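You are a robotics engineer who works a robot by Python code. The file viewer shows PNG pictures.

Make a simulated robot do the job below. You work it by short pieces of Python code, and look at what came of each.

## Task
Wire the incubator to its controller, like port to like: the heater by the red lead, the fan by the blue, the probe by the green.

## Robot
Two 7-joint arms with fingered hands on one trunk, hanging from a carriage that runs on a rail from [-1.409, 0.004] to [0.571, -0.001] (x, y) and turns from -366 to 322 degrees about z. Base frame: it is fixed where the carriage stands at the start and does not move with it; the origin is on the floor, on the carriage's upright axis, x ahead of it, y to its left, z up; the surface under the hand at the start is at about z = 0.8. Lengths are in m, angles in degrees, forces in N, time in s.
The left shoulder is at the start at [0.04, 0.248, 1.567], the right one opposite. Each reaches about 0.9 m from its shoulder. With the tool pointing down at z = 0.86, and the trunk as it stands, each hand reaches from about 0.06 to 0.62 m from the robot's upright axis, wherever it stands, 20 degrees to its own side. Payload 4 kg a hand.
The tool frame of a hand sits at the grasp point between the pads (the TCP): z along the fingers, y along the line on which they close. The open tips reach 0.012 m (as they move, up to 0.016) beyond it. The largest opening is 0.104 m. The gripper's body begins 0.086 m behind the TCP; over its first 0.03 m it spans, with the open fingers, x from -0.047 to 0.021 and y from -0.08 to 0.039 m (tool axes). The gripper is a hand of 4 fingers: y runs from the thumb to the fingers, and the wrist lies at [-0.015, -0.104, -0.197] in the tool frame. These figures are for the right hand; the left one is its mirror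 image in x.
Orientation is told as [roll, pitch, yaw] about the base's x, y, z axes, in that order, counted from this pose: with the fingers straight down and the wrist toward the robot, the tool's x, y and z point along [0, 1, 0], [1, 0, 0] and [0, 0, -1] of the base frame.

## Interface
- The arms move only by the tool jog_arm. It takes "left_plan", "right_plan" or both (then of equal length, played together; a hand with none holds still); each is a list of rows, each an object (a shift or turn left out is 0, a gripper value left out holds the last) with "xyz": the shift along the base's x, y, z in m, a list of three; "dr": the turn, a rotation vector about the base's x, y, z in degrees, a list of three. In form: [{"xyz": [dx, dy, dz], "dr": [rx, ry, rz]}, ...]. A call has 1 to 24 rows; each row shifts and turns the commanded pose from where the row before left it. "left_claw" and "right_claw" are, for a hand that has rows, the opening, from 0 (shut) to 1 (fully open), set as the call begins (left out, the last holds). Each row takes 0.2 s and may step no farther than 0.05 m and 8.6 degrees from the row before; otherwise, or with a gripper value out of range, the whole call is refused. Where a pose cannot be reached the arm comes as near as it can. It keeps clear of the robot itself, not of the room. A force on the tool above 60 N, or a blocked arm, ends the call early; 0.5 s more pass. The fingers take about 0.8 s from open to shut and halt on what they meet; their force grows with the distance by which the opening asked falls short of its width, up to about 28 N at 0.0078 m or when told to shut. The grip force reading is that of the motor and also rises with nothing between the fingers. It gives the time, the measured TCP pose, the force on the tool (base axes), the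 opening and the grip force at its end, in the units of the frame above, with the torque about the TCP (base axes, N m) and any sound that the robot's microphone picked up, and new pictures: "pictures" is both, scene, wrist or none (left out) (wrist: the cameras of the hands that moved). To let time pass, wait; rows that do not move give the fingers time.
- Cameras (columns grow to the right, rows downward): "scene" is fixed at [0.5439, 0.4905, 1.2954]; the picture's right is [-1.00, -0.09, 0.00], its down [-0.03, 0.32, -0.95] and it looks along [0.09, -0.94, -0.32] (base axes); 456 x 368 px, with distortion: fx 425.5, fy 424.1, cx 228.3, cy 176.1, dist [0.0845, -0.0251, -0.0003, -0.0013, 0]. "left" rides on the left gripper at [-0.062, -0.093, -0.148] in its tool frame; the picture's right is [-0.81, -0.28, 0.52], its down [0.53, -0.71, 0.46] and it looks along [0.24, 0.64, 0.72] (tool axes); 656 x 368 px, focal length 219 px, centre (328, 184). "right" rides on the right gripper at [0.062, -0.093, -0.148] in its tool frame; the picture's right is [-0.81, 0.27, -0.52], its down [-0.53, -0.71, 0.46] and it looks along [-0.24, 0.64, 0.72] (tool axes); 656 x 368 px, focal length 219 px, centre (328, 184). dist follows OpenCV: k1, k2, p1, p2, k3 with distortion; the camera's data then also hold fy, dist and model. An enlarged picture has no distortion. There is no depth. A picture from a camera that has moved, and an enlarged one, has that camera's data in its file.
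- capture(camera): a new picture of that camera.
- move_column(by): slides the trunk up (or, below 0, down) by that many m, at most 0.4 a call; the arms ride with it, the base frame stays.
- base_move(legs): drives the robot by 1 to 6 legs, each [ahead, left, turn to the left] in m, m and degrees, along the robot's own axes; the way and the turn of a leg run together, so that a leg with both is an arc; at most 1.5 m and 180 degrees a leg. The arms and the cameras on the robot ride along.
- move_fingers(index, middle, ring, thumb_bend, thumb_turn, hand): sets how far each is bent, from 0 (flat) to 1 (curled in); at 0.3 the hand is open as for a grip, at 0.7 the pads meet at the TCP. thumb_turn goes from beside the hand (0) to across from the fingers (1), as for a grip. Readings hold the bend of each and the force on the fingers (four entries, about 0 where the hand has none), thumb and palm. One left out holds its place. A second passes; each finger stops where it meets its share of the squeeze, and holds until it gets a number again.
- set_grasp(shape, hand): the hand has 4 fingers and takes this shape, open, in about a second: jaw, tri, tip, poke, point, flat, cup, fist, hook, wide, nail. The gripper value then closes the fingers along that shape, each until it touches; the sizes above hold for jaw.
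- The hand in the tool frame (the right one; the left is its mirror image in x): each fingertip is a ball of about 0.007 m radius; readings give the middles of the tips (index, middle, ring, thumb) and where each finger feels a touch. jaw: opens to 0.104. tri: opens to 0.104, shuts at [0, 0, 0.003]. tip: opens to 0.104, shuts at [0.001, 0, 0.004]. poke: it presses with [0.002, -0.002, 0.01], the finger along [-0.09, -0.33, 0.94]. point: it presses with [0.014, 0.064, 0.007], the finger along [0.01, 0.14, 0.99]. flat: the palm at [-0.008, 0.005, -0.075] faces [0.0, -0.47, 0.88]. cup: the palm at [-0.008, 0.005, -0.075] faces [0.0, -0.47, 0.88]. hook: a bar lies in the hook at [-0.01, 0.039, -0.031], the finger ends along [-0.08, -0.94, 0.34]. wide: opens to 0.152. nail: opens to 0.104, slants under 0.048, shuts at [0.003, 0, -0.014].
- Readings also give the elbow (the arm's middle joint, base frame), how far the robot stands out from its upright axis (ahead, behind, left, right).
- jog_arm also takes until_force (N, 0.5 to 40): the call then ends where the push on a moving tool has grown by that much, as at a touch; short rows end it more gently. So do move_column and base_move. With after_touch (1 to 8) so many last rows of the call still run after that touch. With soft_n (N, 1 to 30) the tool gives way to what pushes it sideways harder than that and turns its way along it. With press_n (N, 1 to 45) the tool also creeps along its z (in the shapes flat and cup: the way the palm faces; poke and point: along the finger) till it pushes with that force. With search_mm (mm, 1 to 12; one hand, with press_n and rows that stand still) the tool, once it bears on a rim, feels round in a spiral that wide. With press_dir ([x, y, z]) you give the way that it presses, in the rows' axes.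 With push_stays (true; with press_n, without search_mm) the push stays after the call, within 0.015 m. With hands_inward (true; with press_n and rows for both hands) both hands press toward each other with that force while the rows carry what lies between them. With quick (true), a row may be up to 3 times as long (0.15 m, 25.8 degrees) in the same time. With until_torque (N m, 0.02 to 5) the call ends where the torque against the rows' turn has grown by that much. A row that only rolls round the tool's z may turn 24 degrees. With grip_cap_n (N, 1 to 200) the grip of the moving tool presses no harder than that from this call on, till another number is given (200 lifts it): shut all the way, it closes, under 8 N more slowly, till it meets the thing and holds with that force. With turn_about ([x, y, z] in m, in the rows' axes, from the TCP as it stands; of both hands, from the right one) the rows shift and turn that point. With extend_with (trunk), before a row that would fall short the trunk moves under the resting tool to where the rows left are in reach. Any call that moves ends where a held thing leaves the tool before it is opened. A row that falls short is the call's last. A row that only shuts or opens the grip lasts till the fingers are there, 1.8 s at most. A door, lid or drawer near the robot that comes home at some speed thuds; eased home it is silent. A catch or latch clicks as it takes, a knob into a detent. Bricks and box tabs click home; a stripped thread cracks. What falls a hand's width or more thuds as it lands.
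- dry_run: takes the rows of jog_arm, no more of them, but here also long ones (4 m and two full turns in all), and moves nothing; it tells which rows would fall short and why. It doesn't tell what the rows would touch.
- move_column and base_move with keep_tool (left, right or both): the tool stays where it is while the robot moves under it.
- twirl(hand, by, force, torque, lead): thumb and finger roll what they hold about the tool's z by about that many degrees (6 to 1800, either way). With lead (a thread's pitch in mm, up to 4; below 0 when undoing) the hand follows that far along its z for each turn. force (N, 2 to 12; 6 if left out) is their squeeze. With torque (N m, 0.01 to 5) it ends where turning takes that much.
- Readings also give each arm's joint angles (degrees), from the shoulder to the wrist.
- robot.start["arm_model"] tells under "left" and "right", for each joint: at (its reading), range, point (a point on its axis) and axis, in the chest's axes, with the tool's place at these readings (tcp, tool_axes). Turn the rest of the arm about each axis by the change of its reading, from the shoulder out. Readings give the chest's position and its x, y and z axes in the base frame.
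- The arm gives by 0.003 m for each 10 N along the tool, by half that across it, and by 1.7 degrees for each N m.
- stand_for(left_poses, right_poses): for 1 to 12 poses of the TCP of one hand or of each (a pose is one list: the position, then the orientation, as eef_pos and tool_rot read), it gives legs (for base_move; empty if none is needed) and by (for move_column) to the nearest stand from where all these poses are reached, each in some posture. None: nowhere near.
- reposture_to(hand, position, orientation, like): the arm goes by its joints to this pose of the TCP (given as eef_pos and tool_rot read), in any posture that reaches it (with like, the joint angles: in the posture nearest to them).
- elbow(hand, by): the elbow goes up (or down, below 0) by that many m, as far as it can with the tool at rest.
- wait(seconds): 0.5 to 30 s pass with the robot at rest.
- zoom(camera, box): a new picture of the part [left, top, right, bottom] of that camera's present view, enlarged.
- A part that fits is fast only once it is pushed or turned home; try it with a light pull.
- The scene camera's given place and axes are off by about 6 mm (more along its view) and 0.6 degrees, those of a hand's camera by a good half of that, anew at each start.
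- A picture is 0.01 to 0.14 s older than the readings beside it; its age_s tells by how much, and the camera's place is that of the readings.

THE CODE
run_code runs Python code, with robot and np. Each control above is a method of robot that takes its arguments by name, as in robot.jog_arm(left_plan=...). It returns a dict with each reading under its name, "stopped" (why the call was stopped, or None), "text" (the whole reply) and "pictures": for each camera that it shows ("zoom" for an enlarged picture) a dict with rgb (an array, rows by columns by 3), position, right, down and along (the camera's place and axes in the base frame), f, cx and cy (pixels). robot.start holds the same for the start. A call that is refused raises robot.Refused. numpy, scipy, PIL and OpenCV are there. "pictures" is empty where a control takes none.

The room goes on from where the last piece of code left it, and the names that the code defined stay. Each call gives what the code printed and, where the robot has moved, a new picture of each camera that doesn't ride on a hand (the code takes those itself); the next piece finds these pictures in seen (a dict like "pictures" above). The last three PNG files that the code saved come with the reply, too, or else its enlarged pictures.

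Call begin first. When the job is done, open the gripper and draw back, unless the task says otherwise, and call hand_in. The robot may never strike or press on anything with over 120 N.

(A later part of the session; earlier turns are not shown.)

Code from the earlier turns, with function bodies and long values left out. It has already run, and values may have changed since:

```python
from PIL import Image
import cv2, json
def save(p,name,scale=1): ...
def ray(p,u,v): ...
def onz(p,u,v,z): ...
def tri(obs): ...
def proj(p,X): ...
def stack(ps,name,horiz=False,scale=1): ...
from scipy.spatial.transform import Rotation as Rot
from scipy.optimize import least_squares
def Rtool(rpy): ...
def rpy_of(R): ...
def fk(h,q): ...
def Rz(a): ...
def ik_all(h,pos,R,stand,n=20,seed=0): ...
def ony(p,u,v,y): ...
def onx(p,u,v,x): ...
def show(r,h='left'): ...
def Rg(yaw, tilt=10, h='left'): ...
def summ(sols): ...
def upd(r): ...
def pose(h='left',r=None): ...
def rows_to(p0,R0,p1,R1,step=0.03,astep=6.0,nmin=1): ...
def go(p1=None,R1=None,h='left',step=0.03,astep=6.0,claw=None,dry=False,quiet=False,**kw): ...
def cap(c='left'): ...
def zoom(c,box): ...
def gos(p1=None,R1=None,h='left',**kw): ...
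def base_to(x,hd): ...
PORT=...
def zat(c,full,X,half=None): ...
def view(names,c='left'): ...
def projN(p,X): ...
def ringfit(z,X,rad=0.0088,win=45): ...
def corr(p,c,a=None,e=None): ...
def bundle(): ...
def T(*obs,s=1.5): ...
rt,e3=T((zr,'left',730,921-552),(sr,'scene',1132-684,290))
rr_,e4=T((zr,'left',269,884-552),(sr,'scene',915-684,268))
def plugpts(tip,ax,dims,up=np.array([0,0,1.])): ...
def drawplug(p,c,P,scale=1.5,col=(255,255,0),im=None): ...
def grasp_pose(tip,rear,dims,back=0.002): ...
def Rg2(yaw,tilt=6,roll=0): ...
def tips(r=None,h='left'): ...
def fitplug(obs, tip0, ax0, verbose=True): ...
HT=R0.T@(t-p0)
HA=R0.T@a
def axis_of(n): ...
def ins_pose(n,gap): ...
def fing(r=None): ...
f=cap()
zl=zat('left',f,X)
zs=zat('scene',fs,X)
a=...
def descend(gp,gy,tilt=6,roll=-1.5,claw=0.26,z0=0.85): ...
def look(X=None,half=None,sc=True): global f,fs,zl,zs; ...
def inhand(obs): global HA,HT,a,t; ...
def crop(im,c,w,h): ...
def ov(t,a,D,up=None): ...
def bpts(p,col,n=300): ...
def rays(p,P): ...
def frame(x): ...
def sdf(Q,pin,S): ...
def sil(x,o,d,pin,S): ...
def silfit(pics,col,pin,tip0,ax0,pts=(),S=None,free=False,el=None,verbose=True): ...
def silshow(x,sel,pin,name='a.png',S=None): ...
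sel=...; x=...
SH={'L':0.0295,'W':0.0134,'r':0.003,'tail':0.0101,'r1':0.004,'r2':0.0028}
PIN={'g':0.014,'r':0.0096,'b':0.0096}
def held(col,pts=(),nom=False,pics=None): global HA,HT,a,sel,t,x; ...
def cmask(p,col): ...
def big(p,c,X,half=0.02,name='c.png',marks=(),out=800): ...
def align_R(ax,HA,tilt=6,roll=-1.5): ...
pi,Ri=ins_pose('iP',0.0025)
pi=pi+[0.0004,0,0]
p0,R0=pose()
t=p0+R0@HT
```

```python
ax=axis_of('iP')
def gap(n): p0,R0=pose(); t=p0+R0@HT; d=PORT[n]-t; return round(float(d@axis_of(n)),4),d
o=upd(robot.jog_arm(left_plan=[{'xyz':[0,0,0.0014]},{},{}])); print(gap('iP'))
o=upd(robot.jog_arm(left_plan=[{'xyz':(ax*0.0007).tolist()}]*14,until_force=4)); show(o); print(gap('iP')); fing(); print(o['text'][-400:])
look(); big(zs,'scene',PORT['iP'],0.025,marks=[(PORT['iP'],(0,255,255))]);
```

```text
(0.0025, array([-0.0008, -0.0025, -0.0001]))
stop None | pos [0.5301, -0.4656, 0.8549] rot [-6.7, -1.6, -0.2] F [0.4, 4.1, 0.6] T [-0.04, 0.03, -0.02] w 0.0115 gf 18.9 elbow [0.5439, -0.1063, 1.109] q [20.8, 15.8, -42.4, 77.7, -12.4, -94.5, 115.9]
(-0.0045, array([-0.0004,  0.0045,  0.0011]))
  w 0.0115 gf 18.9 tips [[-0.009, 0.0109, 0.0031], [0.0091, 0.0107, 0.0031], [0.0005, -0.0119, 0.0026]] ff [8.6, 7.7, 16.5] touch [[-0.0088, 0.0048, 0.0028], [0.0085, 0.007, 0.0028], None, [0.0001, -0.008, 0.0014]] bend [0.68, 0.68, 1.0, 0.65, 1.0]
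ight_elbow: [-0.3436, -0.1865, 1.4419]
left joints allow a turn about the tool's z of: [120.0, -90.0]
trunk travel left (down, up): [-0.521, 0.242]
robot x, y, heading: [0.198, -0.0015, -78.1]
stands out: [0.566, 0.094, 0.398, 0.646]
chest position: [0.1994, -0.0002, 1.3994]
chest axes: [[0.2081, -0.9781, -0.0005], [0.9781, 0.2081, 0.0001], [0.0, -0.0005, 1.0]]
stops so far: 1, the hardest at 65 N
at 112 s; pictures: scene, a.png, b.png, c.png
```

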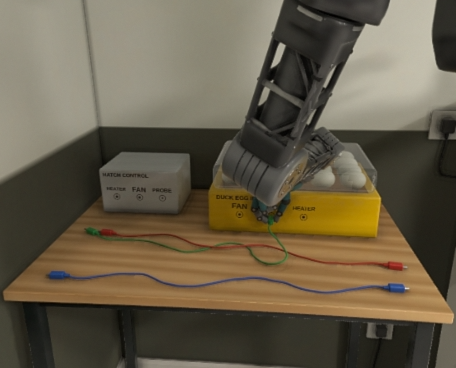

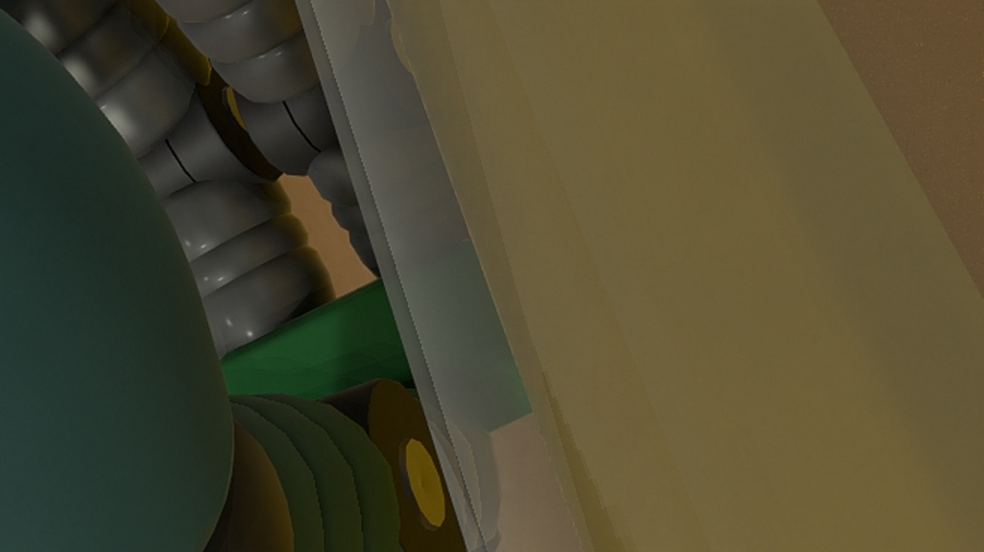

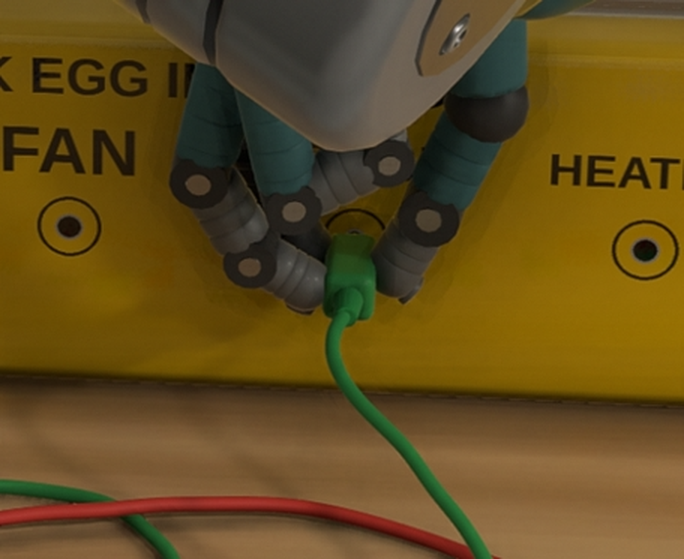

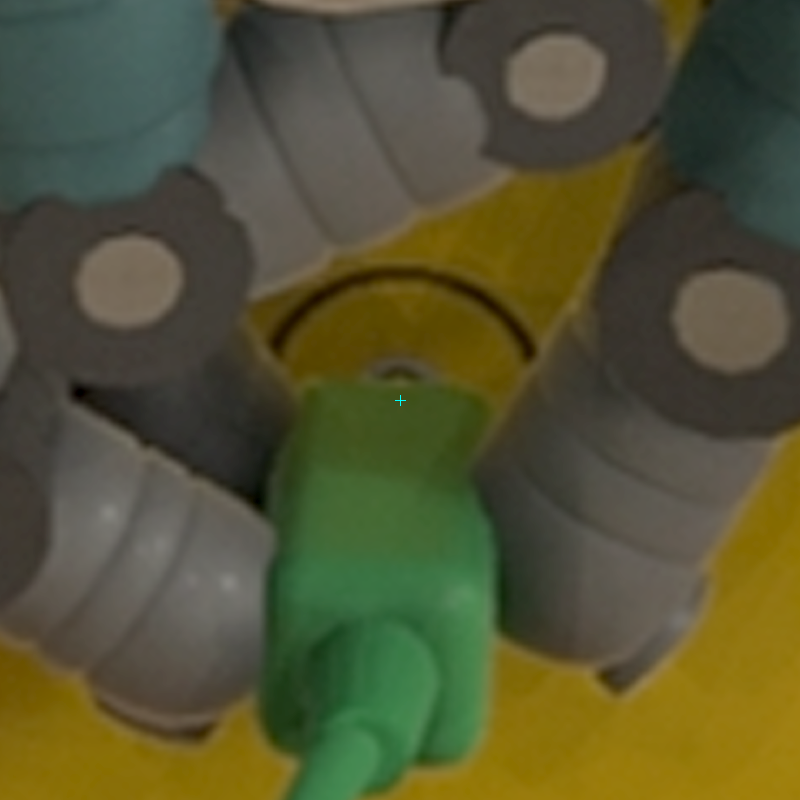

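```python
def push(n,steps,ds=0.0015,fmax=16):
    ax=axis_of(n)
    for i in range(steps):
        o=upd(robot.jog_arm(left_plan=[{'xyz':(ax*ds/2).tolist()}]*2+[{}]*3))
        F=np.array(o.get('left_mean force',o['left_force'])); g,d=gap(n)
        snd=[l for l in o['text'].split('\n') if any(w in l for w in('sound','click','heard','microph'))]
        print(i,'depth',-g,'off',d[[0,2]],'F',F,'T',o['left_torque'],'tipx',[o['left_fingertips'][k][0] for k in (0,1,3)],'w',o['left_grip_width'],snd,o['stopped'] or '')
        if -F@ax>fmax or o['stopped']: break
push('iP',9); fing()
look(); big(zs,'scene',PORT['iP'],0.025,marks=[(PORT['iP'],(0,255,255))]);
```

```text
0 depth 0.0072 off [0.0003 0.0013] F [ 0.    2.36 -0.05] T [0.0, 0.01, 0.01] tipx [-0.009, 0.0091, 0.0009] w 0.0115 [] 
1 depth 0.0081 off [0.0005 0.0007] F [ 0.    3.69 -0.5 ] T [-0.01, 0.01, 0.01] tipx [-0.009, 0.0091, 0.0009] w 0.0115 [] 
2 depth 0.0098 off [-0.0001  0.0009] F [ 0.14  4.59 -0.34] T [0.03, -0.01, 0.03] tipx [-0.009, 0.0091, 0.0009] w 0.0115 [] 
3 depth 0.0099 off [0.0002 0.0008] F [-0.77  6.03 -0.43] T [0.05, -0.01, -0.01] tipx [-0.0083, 0.0105, 0.0005] w 0.0116 [] 
4 depth 0.0104 off [0.0001 0.0009] F [-1.03  6.68  0.28] T [0.01, 0.02, 0.0] tipx [-0.0083, 0.0105, 0.0005] w 0.0116 [] 
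5 depth 0.0104 off [-0.0009  0.0005] F [-1.08  7.16  1.37] T [-0.02, 0.02, -0.01] tipx [-0.0083, 0.0105, 0.0005] w 0.0116 [] 
6 depth 0.012 off [-0.0008  0.0021] F [-0.96  9.13  1.49] T [-0.01, 0.01, -0.02] tipx [-0.0078, 0.0105, 0.001] w 0.0115 [] 
7 depth 0.0119 off [-0.0008  0.0006] F [-0.45 10.95  1.55] T [0.03, 0.01, -0.02] tipx [-0.0078, 0.0105, 0.001] w 0.0115 [] 
8 depth 0.0153 off [0.0005 0.0016] F [-1.22  9.7   1.58] T [-0.04, -0.02, 0.02] tipx [-0.0078, 0.0105, 0.001] w 0.0115 ['heard: snap'] 
  w 0.0115 gf 19.6 tips [[-0.0078, 0.0101, 0.0023], [0.0105, 0.0116, 0.0027], [0.001, -0.0116, 0.0021]] ff [9.8, 7.7, 17.5] touch [[-0.0084, 0.0049, 0.0025], [0.0101, 0.0068, 0.0033], None, [0.001, -0.008, 0.0018]] bend [0.68, 0.68, 1.0, 0.65, 1.0]
at 122 s; pictures: scene, a.png, b.png, c.png
```

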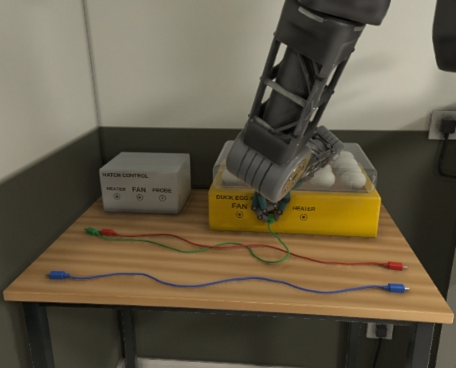

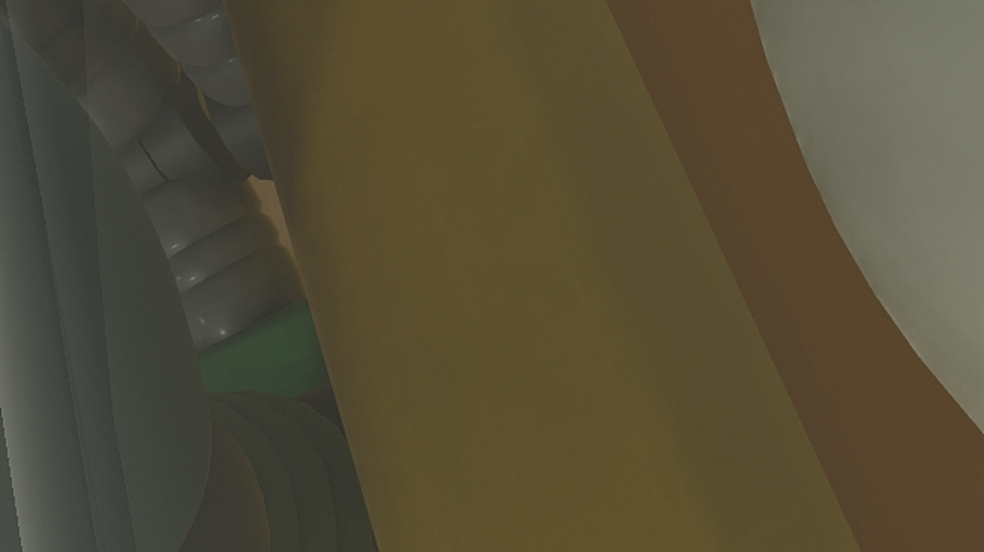

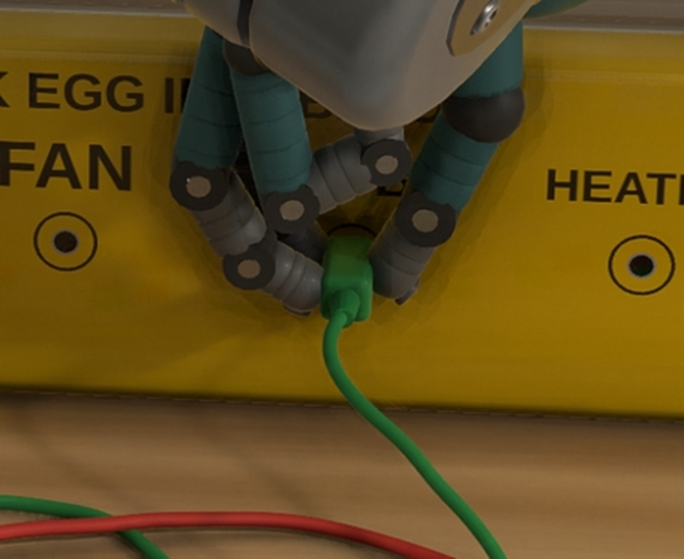

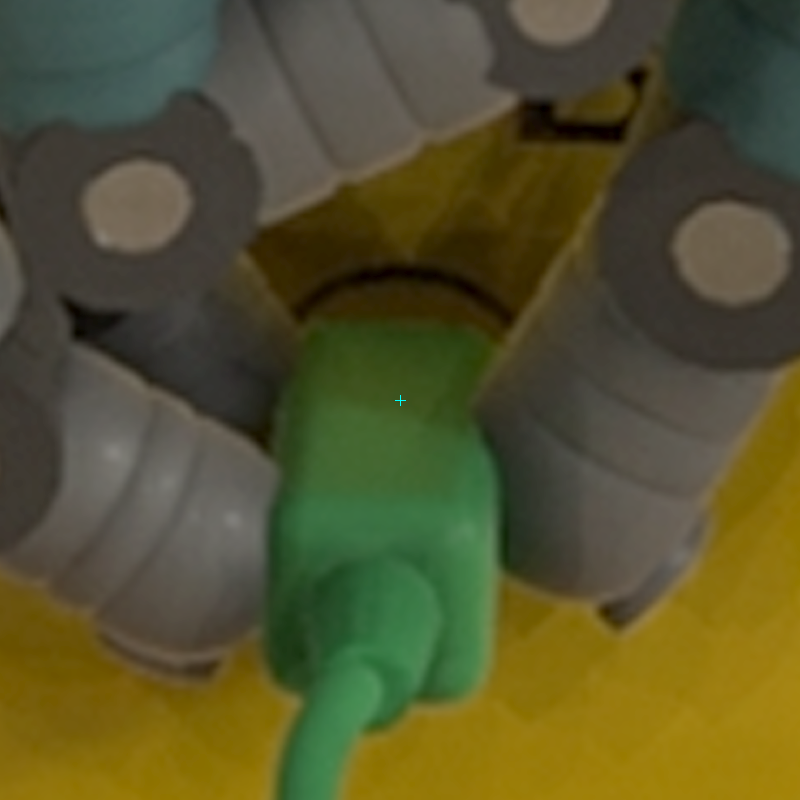

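```python
push('iP',1)
def finish(n,pull=2.0):
    ax=axis_of(n)
    for i in range(12):
        o=upd(robot.jog_arm(left_plan=[{'xyz':(-ax*0.001).tolist()}]+[{}]*3))
        F=np.array(o.get('left_mean force',o['left_force'])); g,d=gap(n); print(' back',i,'depth',-g,'F',F,[l for l in o['text'].split('\n') if 'heard' in l])
        if F@ax>pull: break
    o=upd(robot.jog_arm(left_plan=[{'xyz':(ax*0.0008).tolist()}]*2+[{}]*3)); print('F',o.get('left_mean force'),gap(n))
def release(n):
    ax=axis_of(n)
    o=upd(robot.jog_arm(left_plan=[{}]*5,left_claw=0.27)); fing()
    o=upd(robot.jog_arm(left_plan=[{'xyz':(-ax*0.002+[0,0,0.001]).tolist()}]*2+[{'xyz':(-ax*0.002+[0,0,0.006]).tolist()}]*6+[{'xyz':(-ax*0.015+[0,0,0.005]).tolist()}]*4,until_force=5)); show(o)
finish('iP')
```

```text
0 depth 0.0157 off [0.0004 0.0018] F [-1.86 11.5   2.72] T [-0.02, -0.01, 0.01] tipx [-0.0078, 0.0105, 0.001] w 0.0115 [] 
 back 0 depth 0.0156 F [-1.33  9.17  1.11] []
 back 1 depth 0.0155 F [-1.25  8.07  0.83] []
 back 2 depth 0.0153 F [-1.33  6.41  0.18] []
 back 3 depth 0.0151 F [-0.73  4.68 -0.33] []
 back 4 depth 0.0138 F [-2.07  2.29 -1.33] []
 back 5 depth 0.0135 F [-1.21  0.6  -1.88] []
 back 6 depth 0.0134 F [-1.46 -1.12 -0.98] []
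 back 7 depth 0.0135 F [-2.16 -2.   -1.17] []
F [-1.95, -0.68, -0.55] (-0.0137, array([0.0003, 0.0137, 0.0004]))
at 131 s; pictures: scene
```

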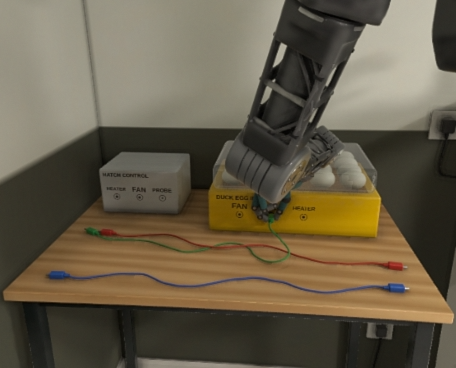

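```python
release('iP')
gos([0.47,-0.36,0.92],Rg2(-35,8))
look(PORT['iP']+[0,0.015,0]); save(f,'c.png',1.5)
```

```text
w 0.0271 gf 0.0 tips [[-0.0093, 0.0199, 0.004], [0.0079, 0.0211, 0.0043], [-0.0006, -0.0214, 0.0023]] ff [0.0, 0.0, 0.0] touch None bend [0.6, 0.59, 0.95, 0.6, 1.0]
stop None | pos [0.5324, -0.4007, 0.9136] rot [-6.8, -1.6, -0.1] F [-0.6, 0.2, 0.5] T [-0.02, -0.02, 0.01] w 0.0271 gf 0.1 elbow [0.5808, -0.0466, 1.107] q [11.6, 24.2, -39.8, 101.4, -12.1, -105.9, 114.0]
stop None | pos [0.4689, -0.358, 0.9219] rot [-8.0, -0.1, -34.6] F [-0.7, 0.6, -0.9] T [0.01, 0.0, 0.0] w 0.0271 gf 0.0 elbow [0.6334, 0.004, 1.1274] q [5.3, 37.3, -48.7, 118.7, -9.9, -90.2, 99.9]
at 139 s; pictures: scene, a.png, b.png, c.png
```

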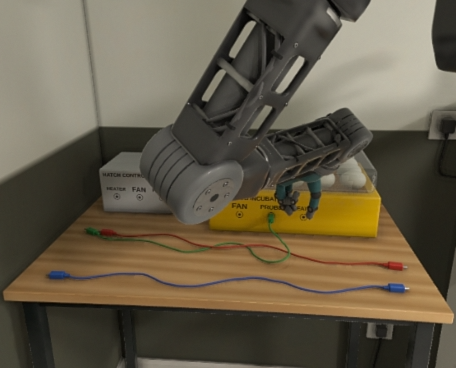

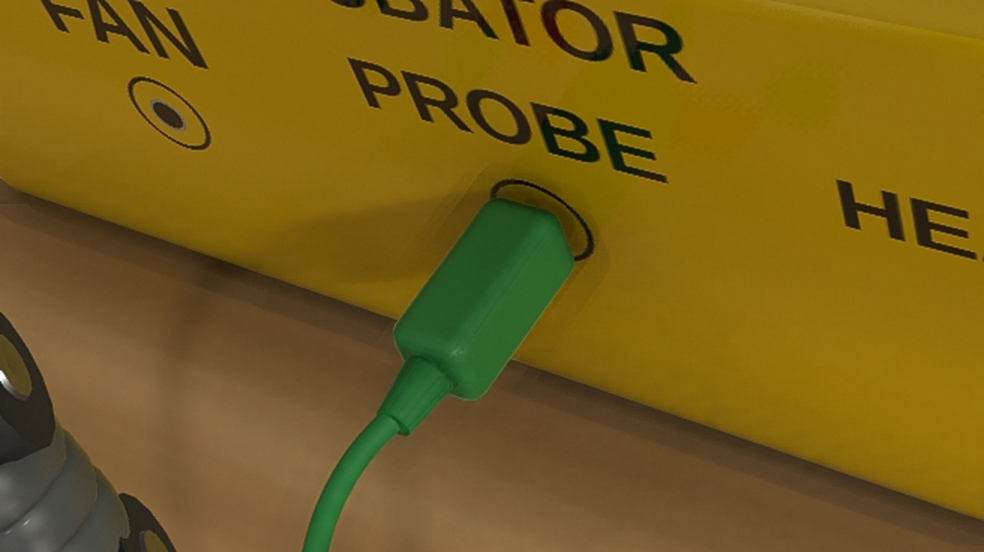

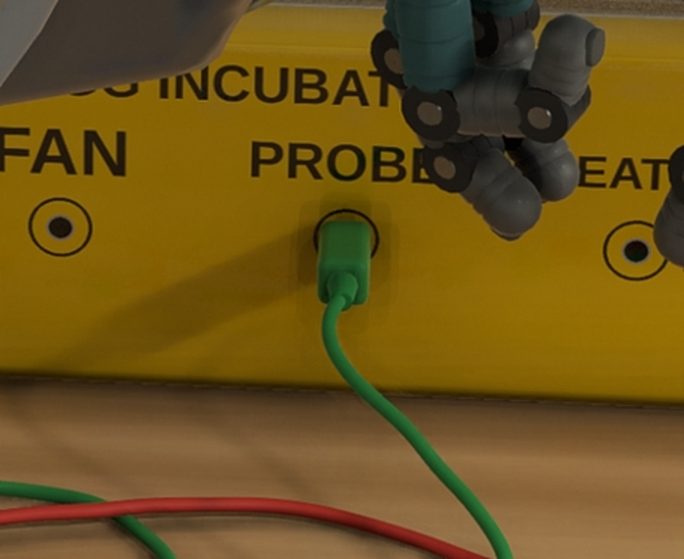

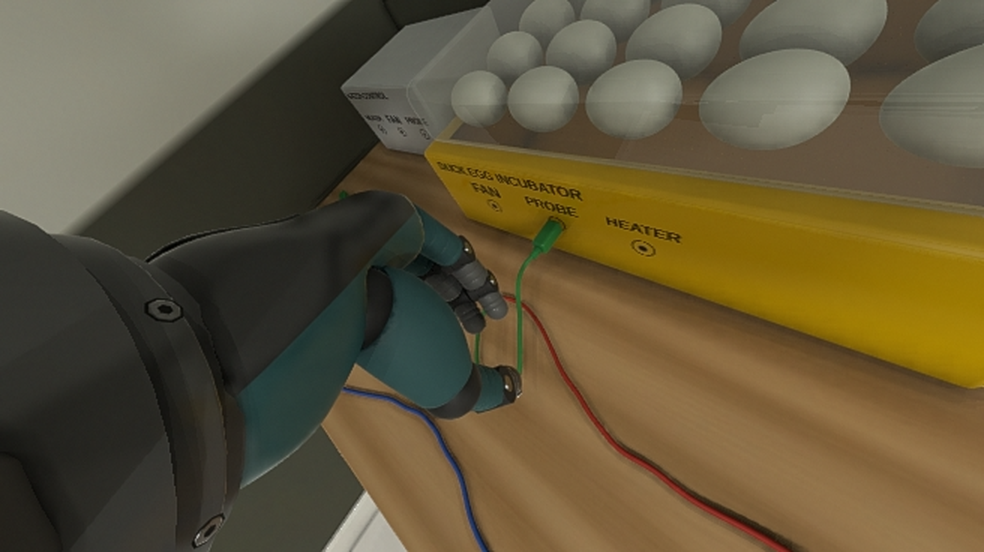

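```python
def seated(n,col,pics=None):
    ax=axis_of(n); x,sel=silfit(pics or [(zl,'left'),(zs,'scene')],col,PIN[col],PORT[n]+ax*PIN[col],ax); print(n,'depth',(x[:3]-PORT[n])@ax,'of',PIN[col]); silshow(x,sel,PIN[col],'c.png')
seated('iP','g')
def ontable(col,tip,ax,pts=(),pics=None):
    global t,a,x,sel
    x,sel=silfit(pics or [(zl,'left'),(zs,'scene')],col,PIN[col],tip,np.array(ax,float),pts,el=(0,2)); t=x[:3]; a=frame(x)[:,0]; silshow(x,sel,PIN[col],'c.png')
gos([0.32,-0.33,0.89],Rg2(-85,6))
look(rt+[0.02,0,0]); ontable('r',rt,rt-rr_)
```

```text
tip [ 0.5277 -0.5044  0.8511] az/el/roll [-90.9  -0.8  -1. ] n [178, 100] rms mm [0.09, 0.19] []
iP depth 0.013642047888969748 of 0.014
stop None | pos [0.3216, -0.33, 0.8889] rot [-6.0, 0.3, -85.2] F [-0.1, 0.7, -0.1] T [0.03, 0.03, 0.03] w 0.0271 gf 0.0 elbow [0.6326, -0.0232, 1.1284] q [12.6, 36.5, -67.8, 116.9, -7.2, -66.8, 71.5]
tip [ 0.237  -0.3437  0.8075] az/el/roll [171.9   0.   -3.7] n [154, 222] rms mm [0.14, 0.17] []
at 142 s; pictures: scene, a.png, b.png, c.png
```

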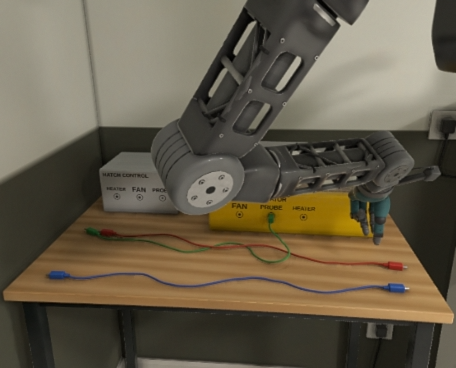

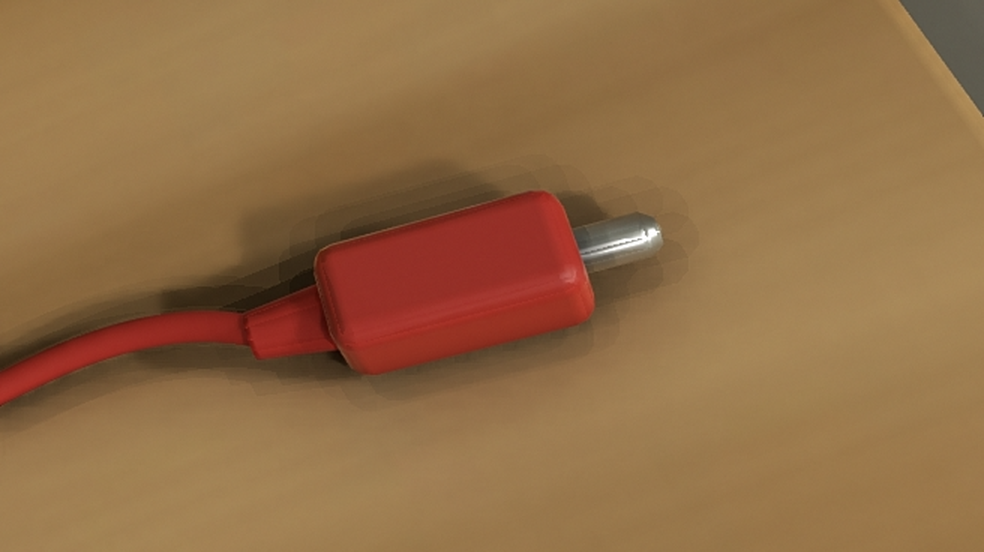

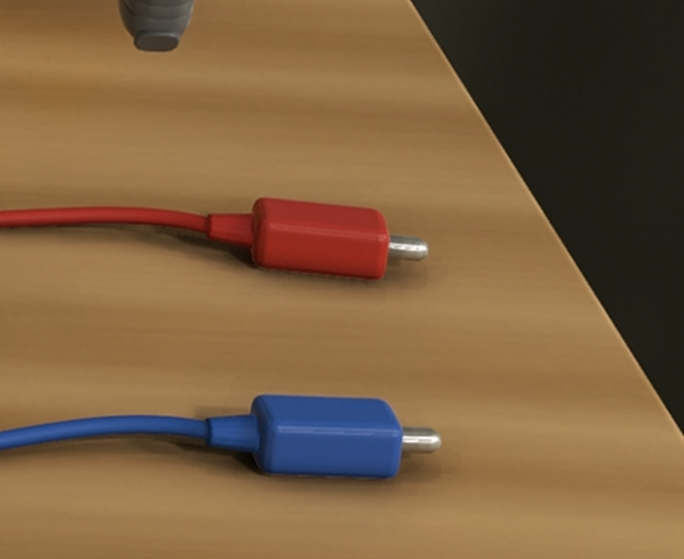

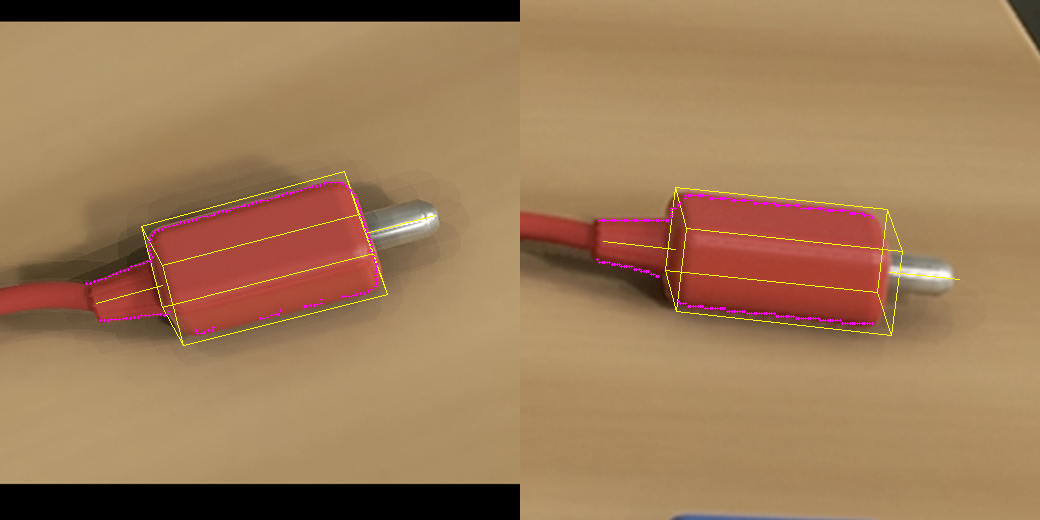

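```python
DG=(0.014,0.0295,0.0134,0.0134,0.010); DR=(0.0096,0.0295,0.0134,0.0134,0.010)
t=(t+rt)/2
gp,gy=grasp_pose(t,t-a,DR,back=0.002); print(gp,gy)
descend(gp,gy); look(); ontable('r',t,a)
def rel(col):
    p0,R0=pose(); q=R0.T@(t-a*(PIN[col]+0.01475)-p0); print('plug centre in tool',q,'axis',R0.T@a); return q
rel('r')
```

```text
[ 0.2637 -0.3469  0.8079] -98.09122625631807
stop stopped in row 11 (left hand): the force on the tool changed by as much as was asked; the commanded pose now lies on the row's line, as far along as the tool got | pos [0.2647, -0.347, 0.8123] rot [-6.0, -1.5, -98.0] F [-0.9, -0.2, 1.3] T [-0.01, 0.02, -0.02] w 0.0273 gf 0.0 elbow [0.5917, -0.0544, 1.1108] q [16.1, 27.5, -74.3, 98.2, -9.1, -50.7, 66.2]
target [ 0.2637 -0.3469  0.8079] tips [[0.25299261139198614, -0.3666327880218374, 0.8098605971077854], [0.2698932831643868, -0.36864885045558593, 0.8081627202262631], [0.2668401972414217, -0.3257566881004281, 0.809515892368223]] [0.1, 0.5, 0.0, 0.0, 0.0, 0.0]
tip [ 0.2385 -0.3424  0.8079] az/el/roll [172.2  -0.8  -7. ] n [209, 159] rms mm [0.18, 0.24] []
plug centre in tool [-0.0018 -0.0011  0.0042] axis [-0.9929  0.0032  0.1192]
at 147 s; pictures: scene, a.png, b.png, c.png
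```

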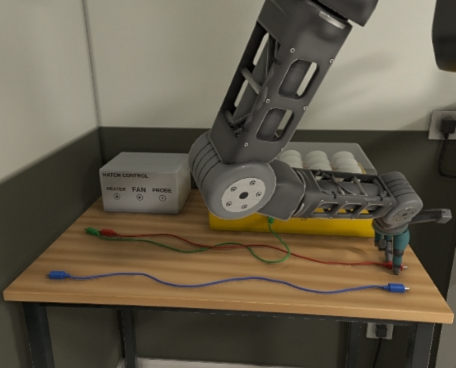

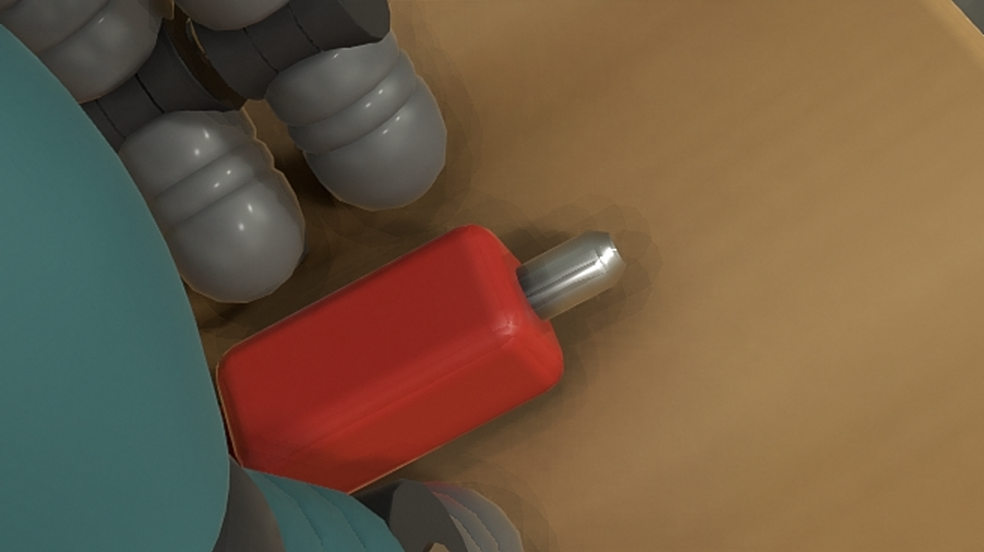

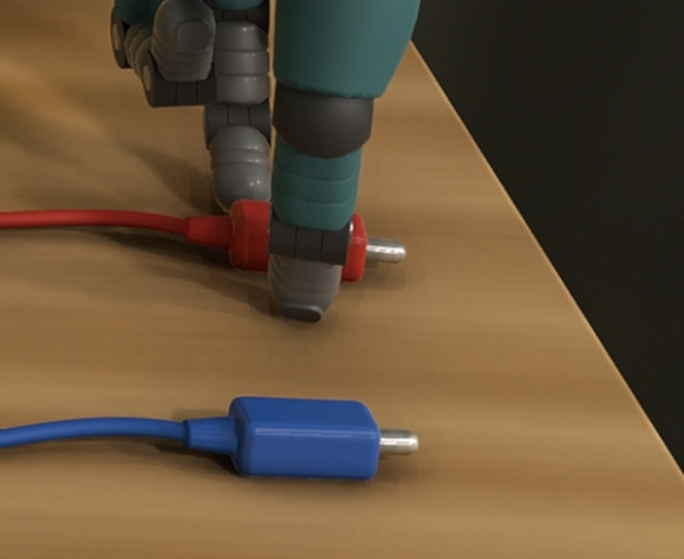

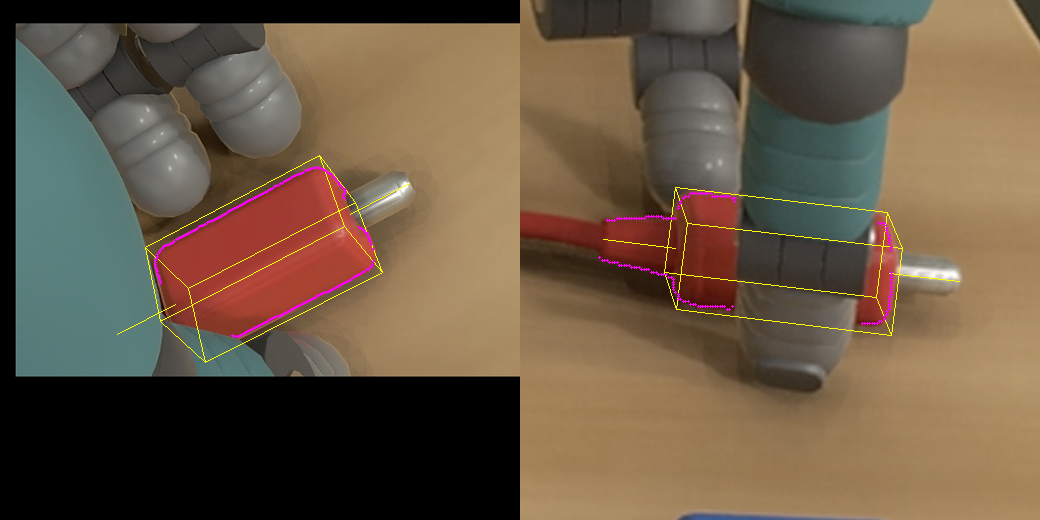

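```python
def grip():
    upd(robot.jog_arm(left_plan=[{}]*5,left_claw=0.15))
    upd(robot.jog_arm(left_plan=[{}]*8,left_claw=0.06)); fing()
grip()
o=upd(robot.jog_arm(left_plan=[{'xyz':[0.002,0.0,0.006]}]*8)); show(o); fing()
look(); held('r',nom=True)
```

```text
w 0.01 gf 13.5 tips [[-0.0093, 0.0114, 0.0043], [0.0091, 0.0134, 0.0042], [-0.0002, -0.0117, 0.0034]] ff [6.0, 5.7, 11.7] touch [[-0.009, 0.007, 0.0042], [0.0083, 0.008, 0.0026], None, [-0.0004, -0.0062, 0.0026]] bend [0.66, 0.66, 1.0, 0.67, 1.0]
stop None | pos [0.2809, -0.3462, 0.8605] rot [-6.0, -1.5, -98.0] F [-0.5, -1.0, -0.5] T [-0.02, -0.02, -0.02] w 0.01 gf 14.2 elbow [0.6172, -0.0507, 1.1253] q [17.2, 32.3, -72.5, 108.0, -4.6, -55.9, 63.2]
  w 0.01 gf 14.2 tips [[-0.0093, 0.0114, 0.0043], [0.0091, 0.0134, 0.0042], [-0.0002, -0.0117, 0.0034]] ff [5.9, 5.6, 11.6] touch [[-0.0086, 0.0071, 0.0037], [0.0095, 0.0077, 0.0028], None, [0.0004, -0.0066, 0.0032]] bend [0.66, 0.66, 1.0, 0.67, 1.0]
tip [ 0.2534 -0.3427  0.8557] az/el/roll [170.7  -0.6 -32.8] n [282, 128] rms mm [0.19, 0.25] []
in tool [-0.0271  0.0003  0.0077] [-0.9932 -0.0225  0.1145]
at 152 s; pictures: scene, a.png, b.png, c.png
```

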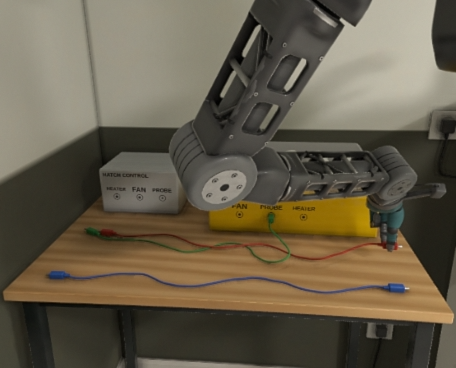

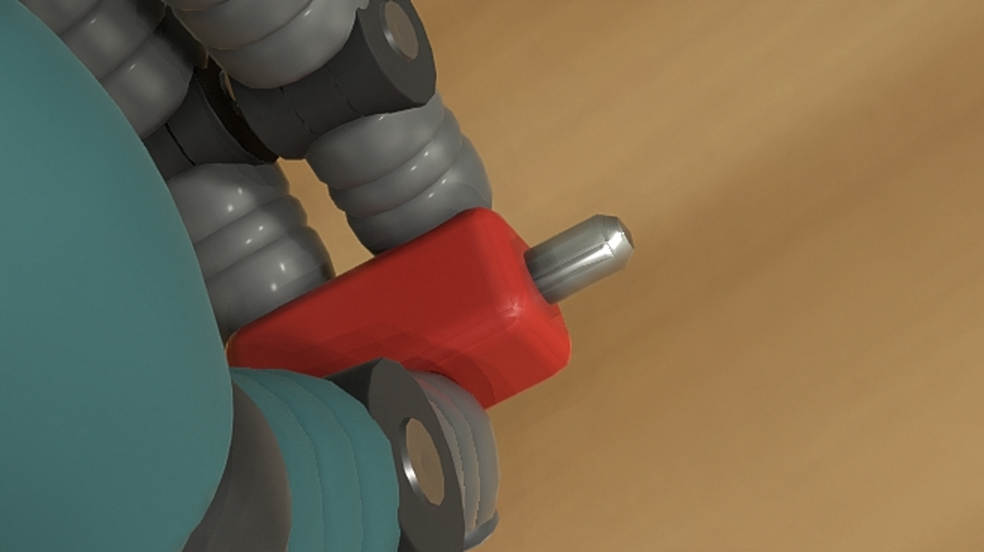

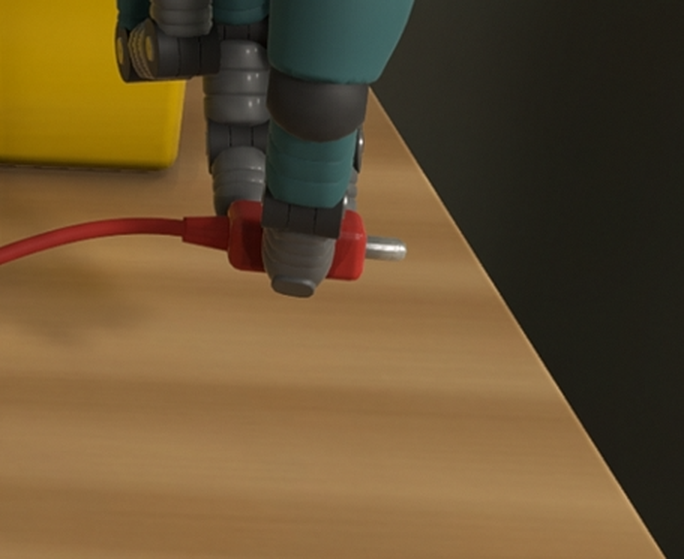

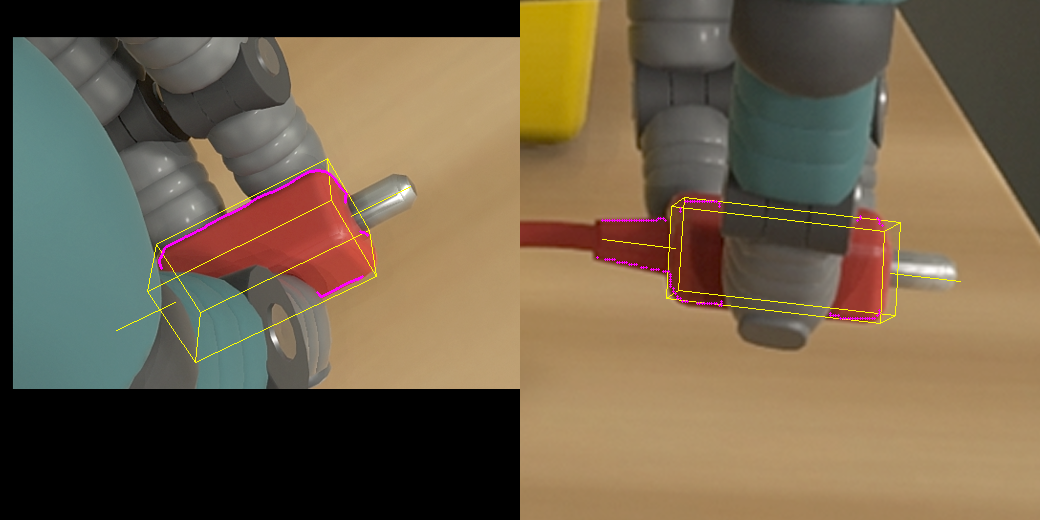

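```python
inhand([(zl,'left',628,238,0),(zs,'scene',405,250,0),(zs,'scene',184,230,0.0492),(zl,'left',543,280,0.0096)])
HT0,HA0=HT.copy(),HA.copy()
pi,Ri=ins_pose('iH',0.005); print(pi,rpy_of(Ri))
gos([0.36,-0.36,0.872],Rg2(-50,7,-1.5),step=0.012,astep=4)
gos([pi[0]-0.005,-0.405,0.862],Ri,step=0.012,astep=4); fing()
gos([pi[0],-0.44,pi[2]],Ri,step=0.008)
look()
```

```text
tip [ 0.2531 -0.3419  0.8559] ax [-0.9744  0.2223  0.0327] az/el [167.1512   1.8758] res [ 1.2 -0.2  3.8  3.6  2.8  1.3 -4.7 -0. ]
in tool [-0.0275 -0.0005  0.0075] [-0.9941 -0.0836  0.0694]
[ 0.4463 -0.4563  0.857 ] [-4.1235 -1.5786  3.6437]
stop None | pos [0.3615, -0.3605, 0.8732] rot [-7.0, -1.3, -50.0] F [-0.2, 0.8, -0.2] T [0.0, 0.01, 0.01] w 0.0109 gf 15.6 elbow [0.5787, -0.0145, 1.0994] q [6.1, 25.7, -58.9, 108.4, -20.2, -82.8, 93.4]
stop None | pos [0.4384, -0.405, 0.8618] rot [-4.2, -1.5, 3.9] F [-0.3, 0.5, 0.2] T [-0.01, -0.05, -0.01] w 0.0108 gf 16.0 elbow [0.4871, -0.0695, 1.0856] q [11.3, 6.5, -40.8, 85.5, -23.5, -106.0, 117.8]
  w 0.0108 gf 16.0 tips [[-0.0086, 0.0115, 0.0039], [0.0091, 0.0122, 0.0032], [0.0004, -0.0124, 0.0033]] ff [6.5, 5.7, 12.3] touch [[-0.0078, 0.0073, 0.003], [0.0087, 0.0075, 0.0029], None, [-0.0005, -0.0069, 0.0022]] bend [0.67, 0.67, 1.0, 0.66, 1.0]
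stop None | pos [0.4474, -0.44, 0.8559] rot [-4.1, -1.5, 3.4] F [-0.2, 0.4, -0.3] T [0.0, -0.02, -0.03] w 0.0102 gf 14.2 elbow [0.4757, -0.0968, 1.0933] q [16.1, 4.1, -39.5, 77.4, -22.8, -102.3, 116.6]
at 160 s; pictures: scene, a.png, b.png
```

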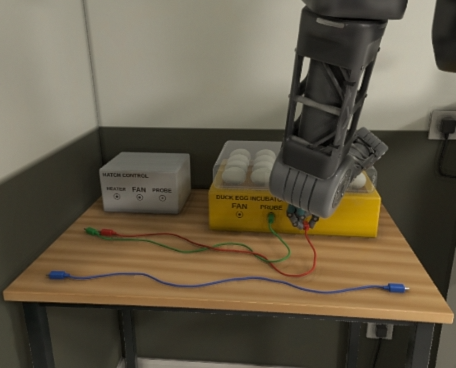

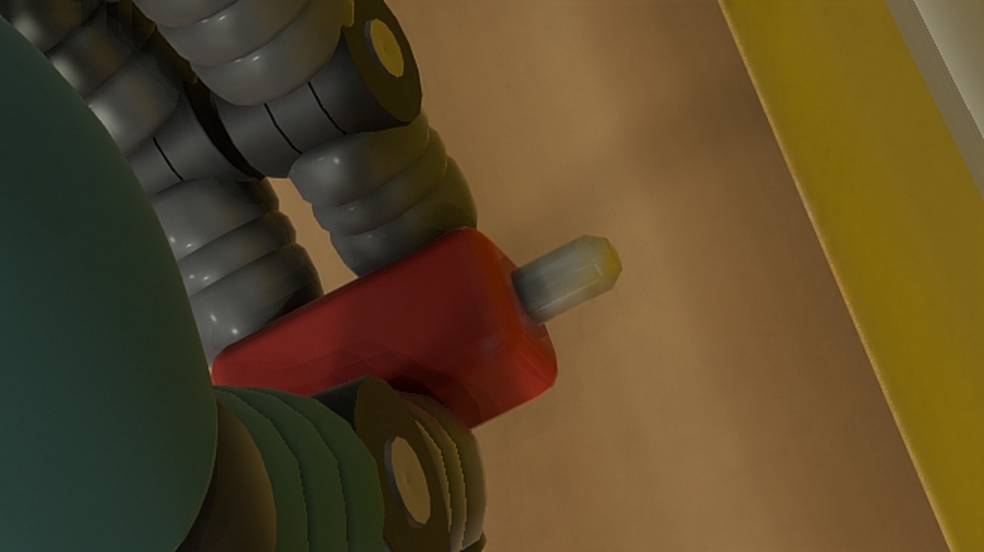

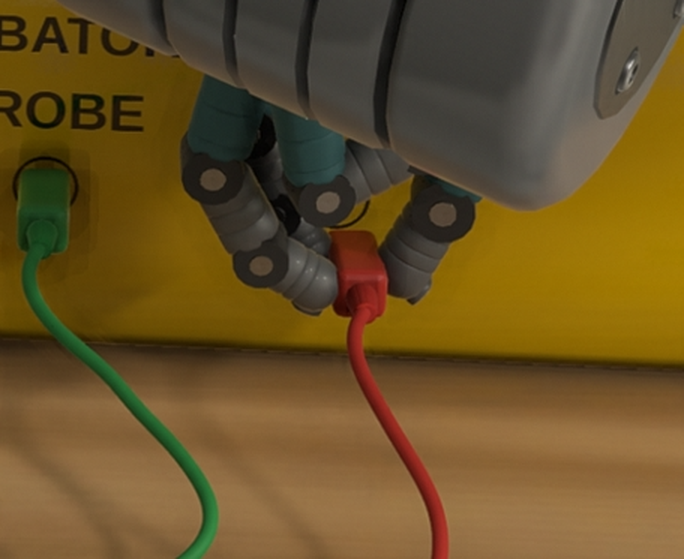

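```python
def bpts(p,col,n=300):
    im=cv2.GaussianBlur(np.array(p['rgb']),(0,0),0.8).astype(float); R,G,B=im[...,0],im[...,1],im[...,2]
    if col=='g': m=(G>1.08*R+1)&(G>1.35*B+2); core=(G>1.5*R+2)&(G>1.9*B+2)
    if col=='r': m=(R>1.95*G+2)&(R>1.8*B); core=(R>2.6*G+3)
    if col=='b': m=(B>1.15*R+2)&(B>1.02*G+1); core=(B>1.7*R+3)&(B>1.3*G+2)
    m=cv2.morphologyEx(m.astype('uint8'),cv2.MORPH_CLOSE,np.ones((3,3),'uint8'))
    core=cv2.dilate(cv2.morphologyEx(core.astype('uint8'),cv2.MORPH_OPEN,np.ones((3,3),'uint8')),np.ones((17,17),'uint8'))
    cs,_=cv2.findContours(m,cv2.RETR_EXTERNAL,cv2.CHAIN_APPROX_NONE)
    P=np.vstack([c[:,0] for c in cs if len(c)>30]); H,W=m.shape
    P=P[(P[:,0]>1)&(P[:,1]>1)&(P[:,0]<W-2)&(P[:,1]<H-2)]; P=P[core[P[:,1],P[:,0]]>0]
    return P.astype(float)
import inspect
def silfit(pics,col,pin,tip0,ax0,pts=(),el=None,verbose=True):
    S=SH; x=np.r_[tip0,np.arctan2(ax0[1],ax0[0]),np.arcsin(ax0[2]/np.linalg.norm(ax0)),0]
    C=[(corr(p,c),bpts(p,col)) for p,c in pics]
    for thr in (0.004,0.002,0.001,0.0006,0.0005):
        sel=[]
        for p,P in C:
            d=rays(p,P); e=sil(x,p['position'],d,pin,S); M=frame(x)
            tl=x[:3]-M[:,0]*(pin+S['L']+S['tail']); dt=np.linalg.norm(np.cross(d,tl-p['position']),axis=1)
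            k=(e<thr*1.5)&(e>-thr)&(dt>S['r2']*0.95+(thr if thr>0.0007 else 0)); idx=np.where(k)[0]; idx=idx[::max(1,len(idx)//150)]; sel.append((p,d[idx],P[idx]))
        def res(x):
            M=frame(x); out=[]
            for p,d,_ in sel: out.append(sil(x,p['position'],d,pin,S)/thr*2*np.sqrt(100/max(len(d),50)))
            for p,c,u,v,s in pts:
                pc=corr(p,c); d=rays(pc,np.array([[u/1.5,v/1.5]]))[0]; X=x[:3]-M[:,0]*(s if s>=0 else pin+S['L']+S['tail'])
                out+= [np.cross(d,X-pc['position'])/thr*1.5]*12
            out.append([x[5]/0.2]*30)
            if el is not None: out+=[[(x[4]-np.radians(el[0]))/np.radians(el[1]*4)]*16]
            return np.concatenate(out)
        s=least_squares(res,x,loss='soft_l1',x_scale=np.r_[[1e-3]*3,[3e-2]*3],max_nfev=25); x=s.x
    if verbose: print('tip',x[:3],'az/el/roll',np.degrees(x[3:6]).round(1),'n',[len(d) for _,d,_ in sel],'rms mm',[round(float(np.std(sil(x,p['position'],d,pin,S)))*1e3,2) for p,d,_ in sel])
    return x,sel
held('r',[(zl,'left',616,260,0),(zs,'scene',365,313,-1)]); print(gap('iH'))
```

```text
tip [ 0.4448 -0.4669  0.8559] az/el/roll [-91.2   5.1  -1.5] n [164, 65] rms mm [0.19, 0.38]
in tool [-0.0266 -0.0041  0.0018] [-0.9968 -0.0768 -0.0202]
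(0.0222, array([ 0.0028, -0.0223, -0.0044]))
at 160 s; pictures: c.png
```

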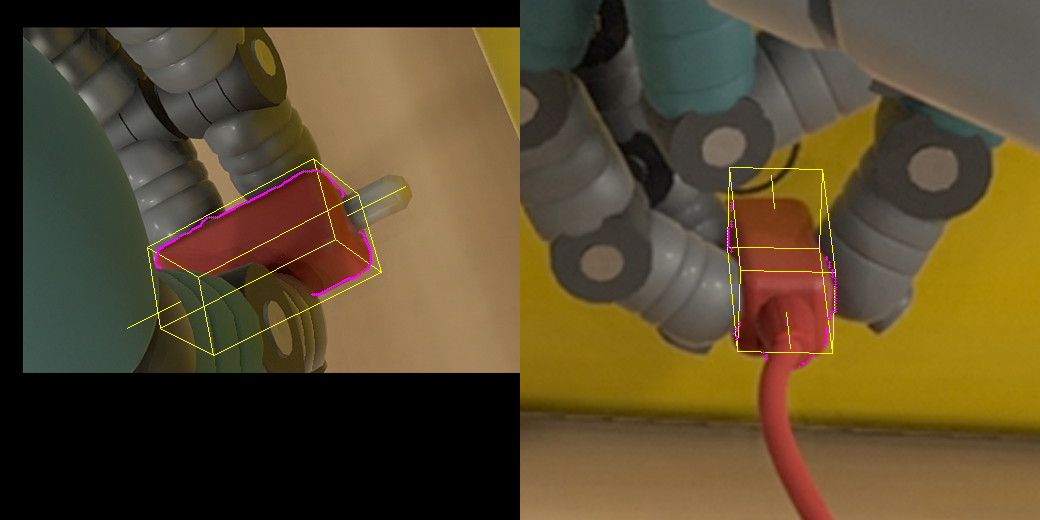

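```python
def silfit(pics,col,pin,tip0,ax0,pts=(),el=None,verbose=True):
    S=SH; x=np.r_[tip0,np.arctan2(ax0[1],ax0[0]),np.arcsin(ax0[2]/np.linalg.norm(ax0)),0]
    C=[(corr(p,c),bpts(p,col)) for p,c in pics]
    FE={'tip':[0,0,0],'base':[-pin,0,0],'tail':[-(pin+S['L']+S['tail']),0,0],'edge':[-(pin+0.0018),0,0.00644]}
    for thr in (0.003,0.0015,0.001,0.0006,0.0005):
        sel=[]
        for p,P in C:
            d=rays(p,P); e=sil(x,p['position'],d,pin,S); M=frame(x)
            tl=x[:3]-M[:,0]*(pin+S['L']+S['tail']); dt=np.linalg.norm(np.cross(d,tl-p['position']),axis=1)
            k=(e<thr*1.5)&(e>-thr)&(dt>S['r2']*0.95+(thr if thr>0.0007 else 0)); idx=np.where(k)[0]; idx=idx[::max(1,len(idx)//150)]; sel.append((p,d[idx],P[idx]))
        def res(x):
            M=frame(x); out=[]
            for p,d,_ in sel:
                if len(d): out.append(sil(x,p['position'],d,pin,S)/thr*2*np.sqrt(100/max(len(d),100)))
            for p,c,u,v,s in pts:
                pc=corr(p,c); d=rays(pc,np.array([[u/1.5,v/1.5]]))[0]; X=x[:3]+M@FE[s]
                out+= [np.cross(d,X-pc['position'])/thr*1.5]*20
            out.append([x[5]/0.2]*30)
            if el is not None: out+=[[(x[4]-np.radians(el[0]))/np.radians(el[1]*4)]*16]
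            return np.concatenate(out)
        s=least_squares(res,x,loss='soft_l1',x_scale=np.r_[[1e-3]*3,[3e-2]*3],max_nfev=25); x=s.x
    if verbose: print('tip',x[:3],'az/el/roll',np.degrees(x[3:6]).round(1),'n',[len(d) for _,d,_ in sel],'rms mm',[round(float(np.std(sil(x,p['position'],d,pin,S)))*1e3,2) for p,d,_ in sel if len(d)])
    return x,sel
HT,HA=HT0,HA0
held('r',[(zl,'left',616,260,'tip'),(zs,'scene',365,313,'tail'),(zs,'scene',352,231,'edge')]); print(gap('iH'))
```

```text
tip [ 0.4472 -0.4661  0.8513] az/el/roll [-88.2  -0.9   2.6] n [160, 63] rms mm [0.24, 0.29]
in tool [-0.0256 -0.0019  0.0064] [-0.9958 -0.0286  0.0864]
(0.0231, array([ 0.0004, -0.0231,  0.0003]))
at 160 s; pictures: c.png
```

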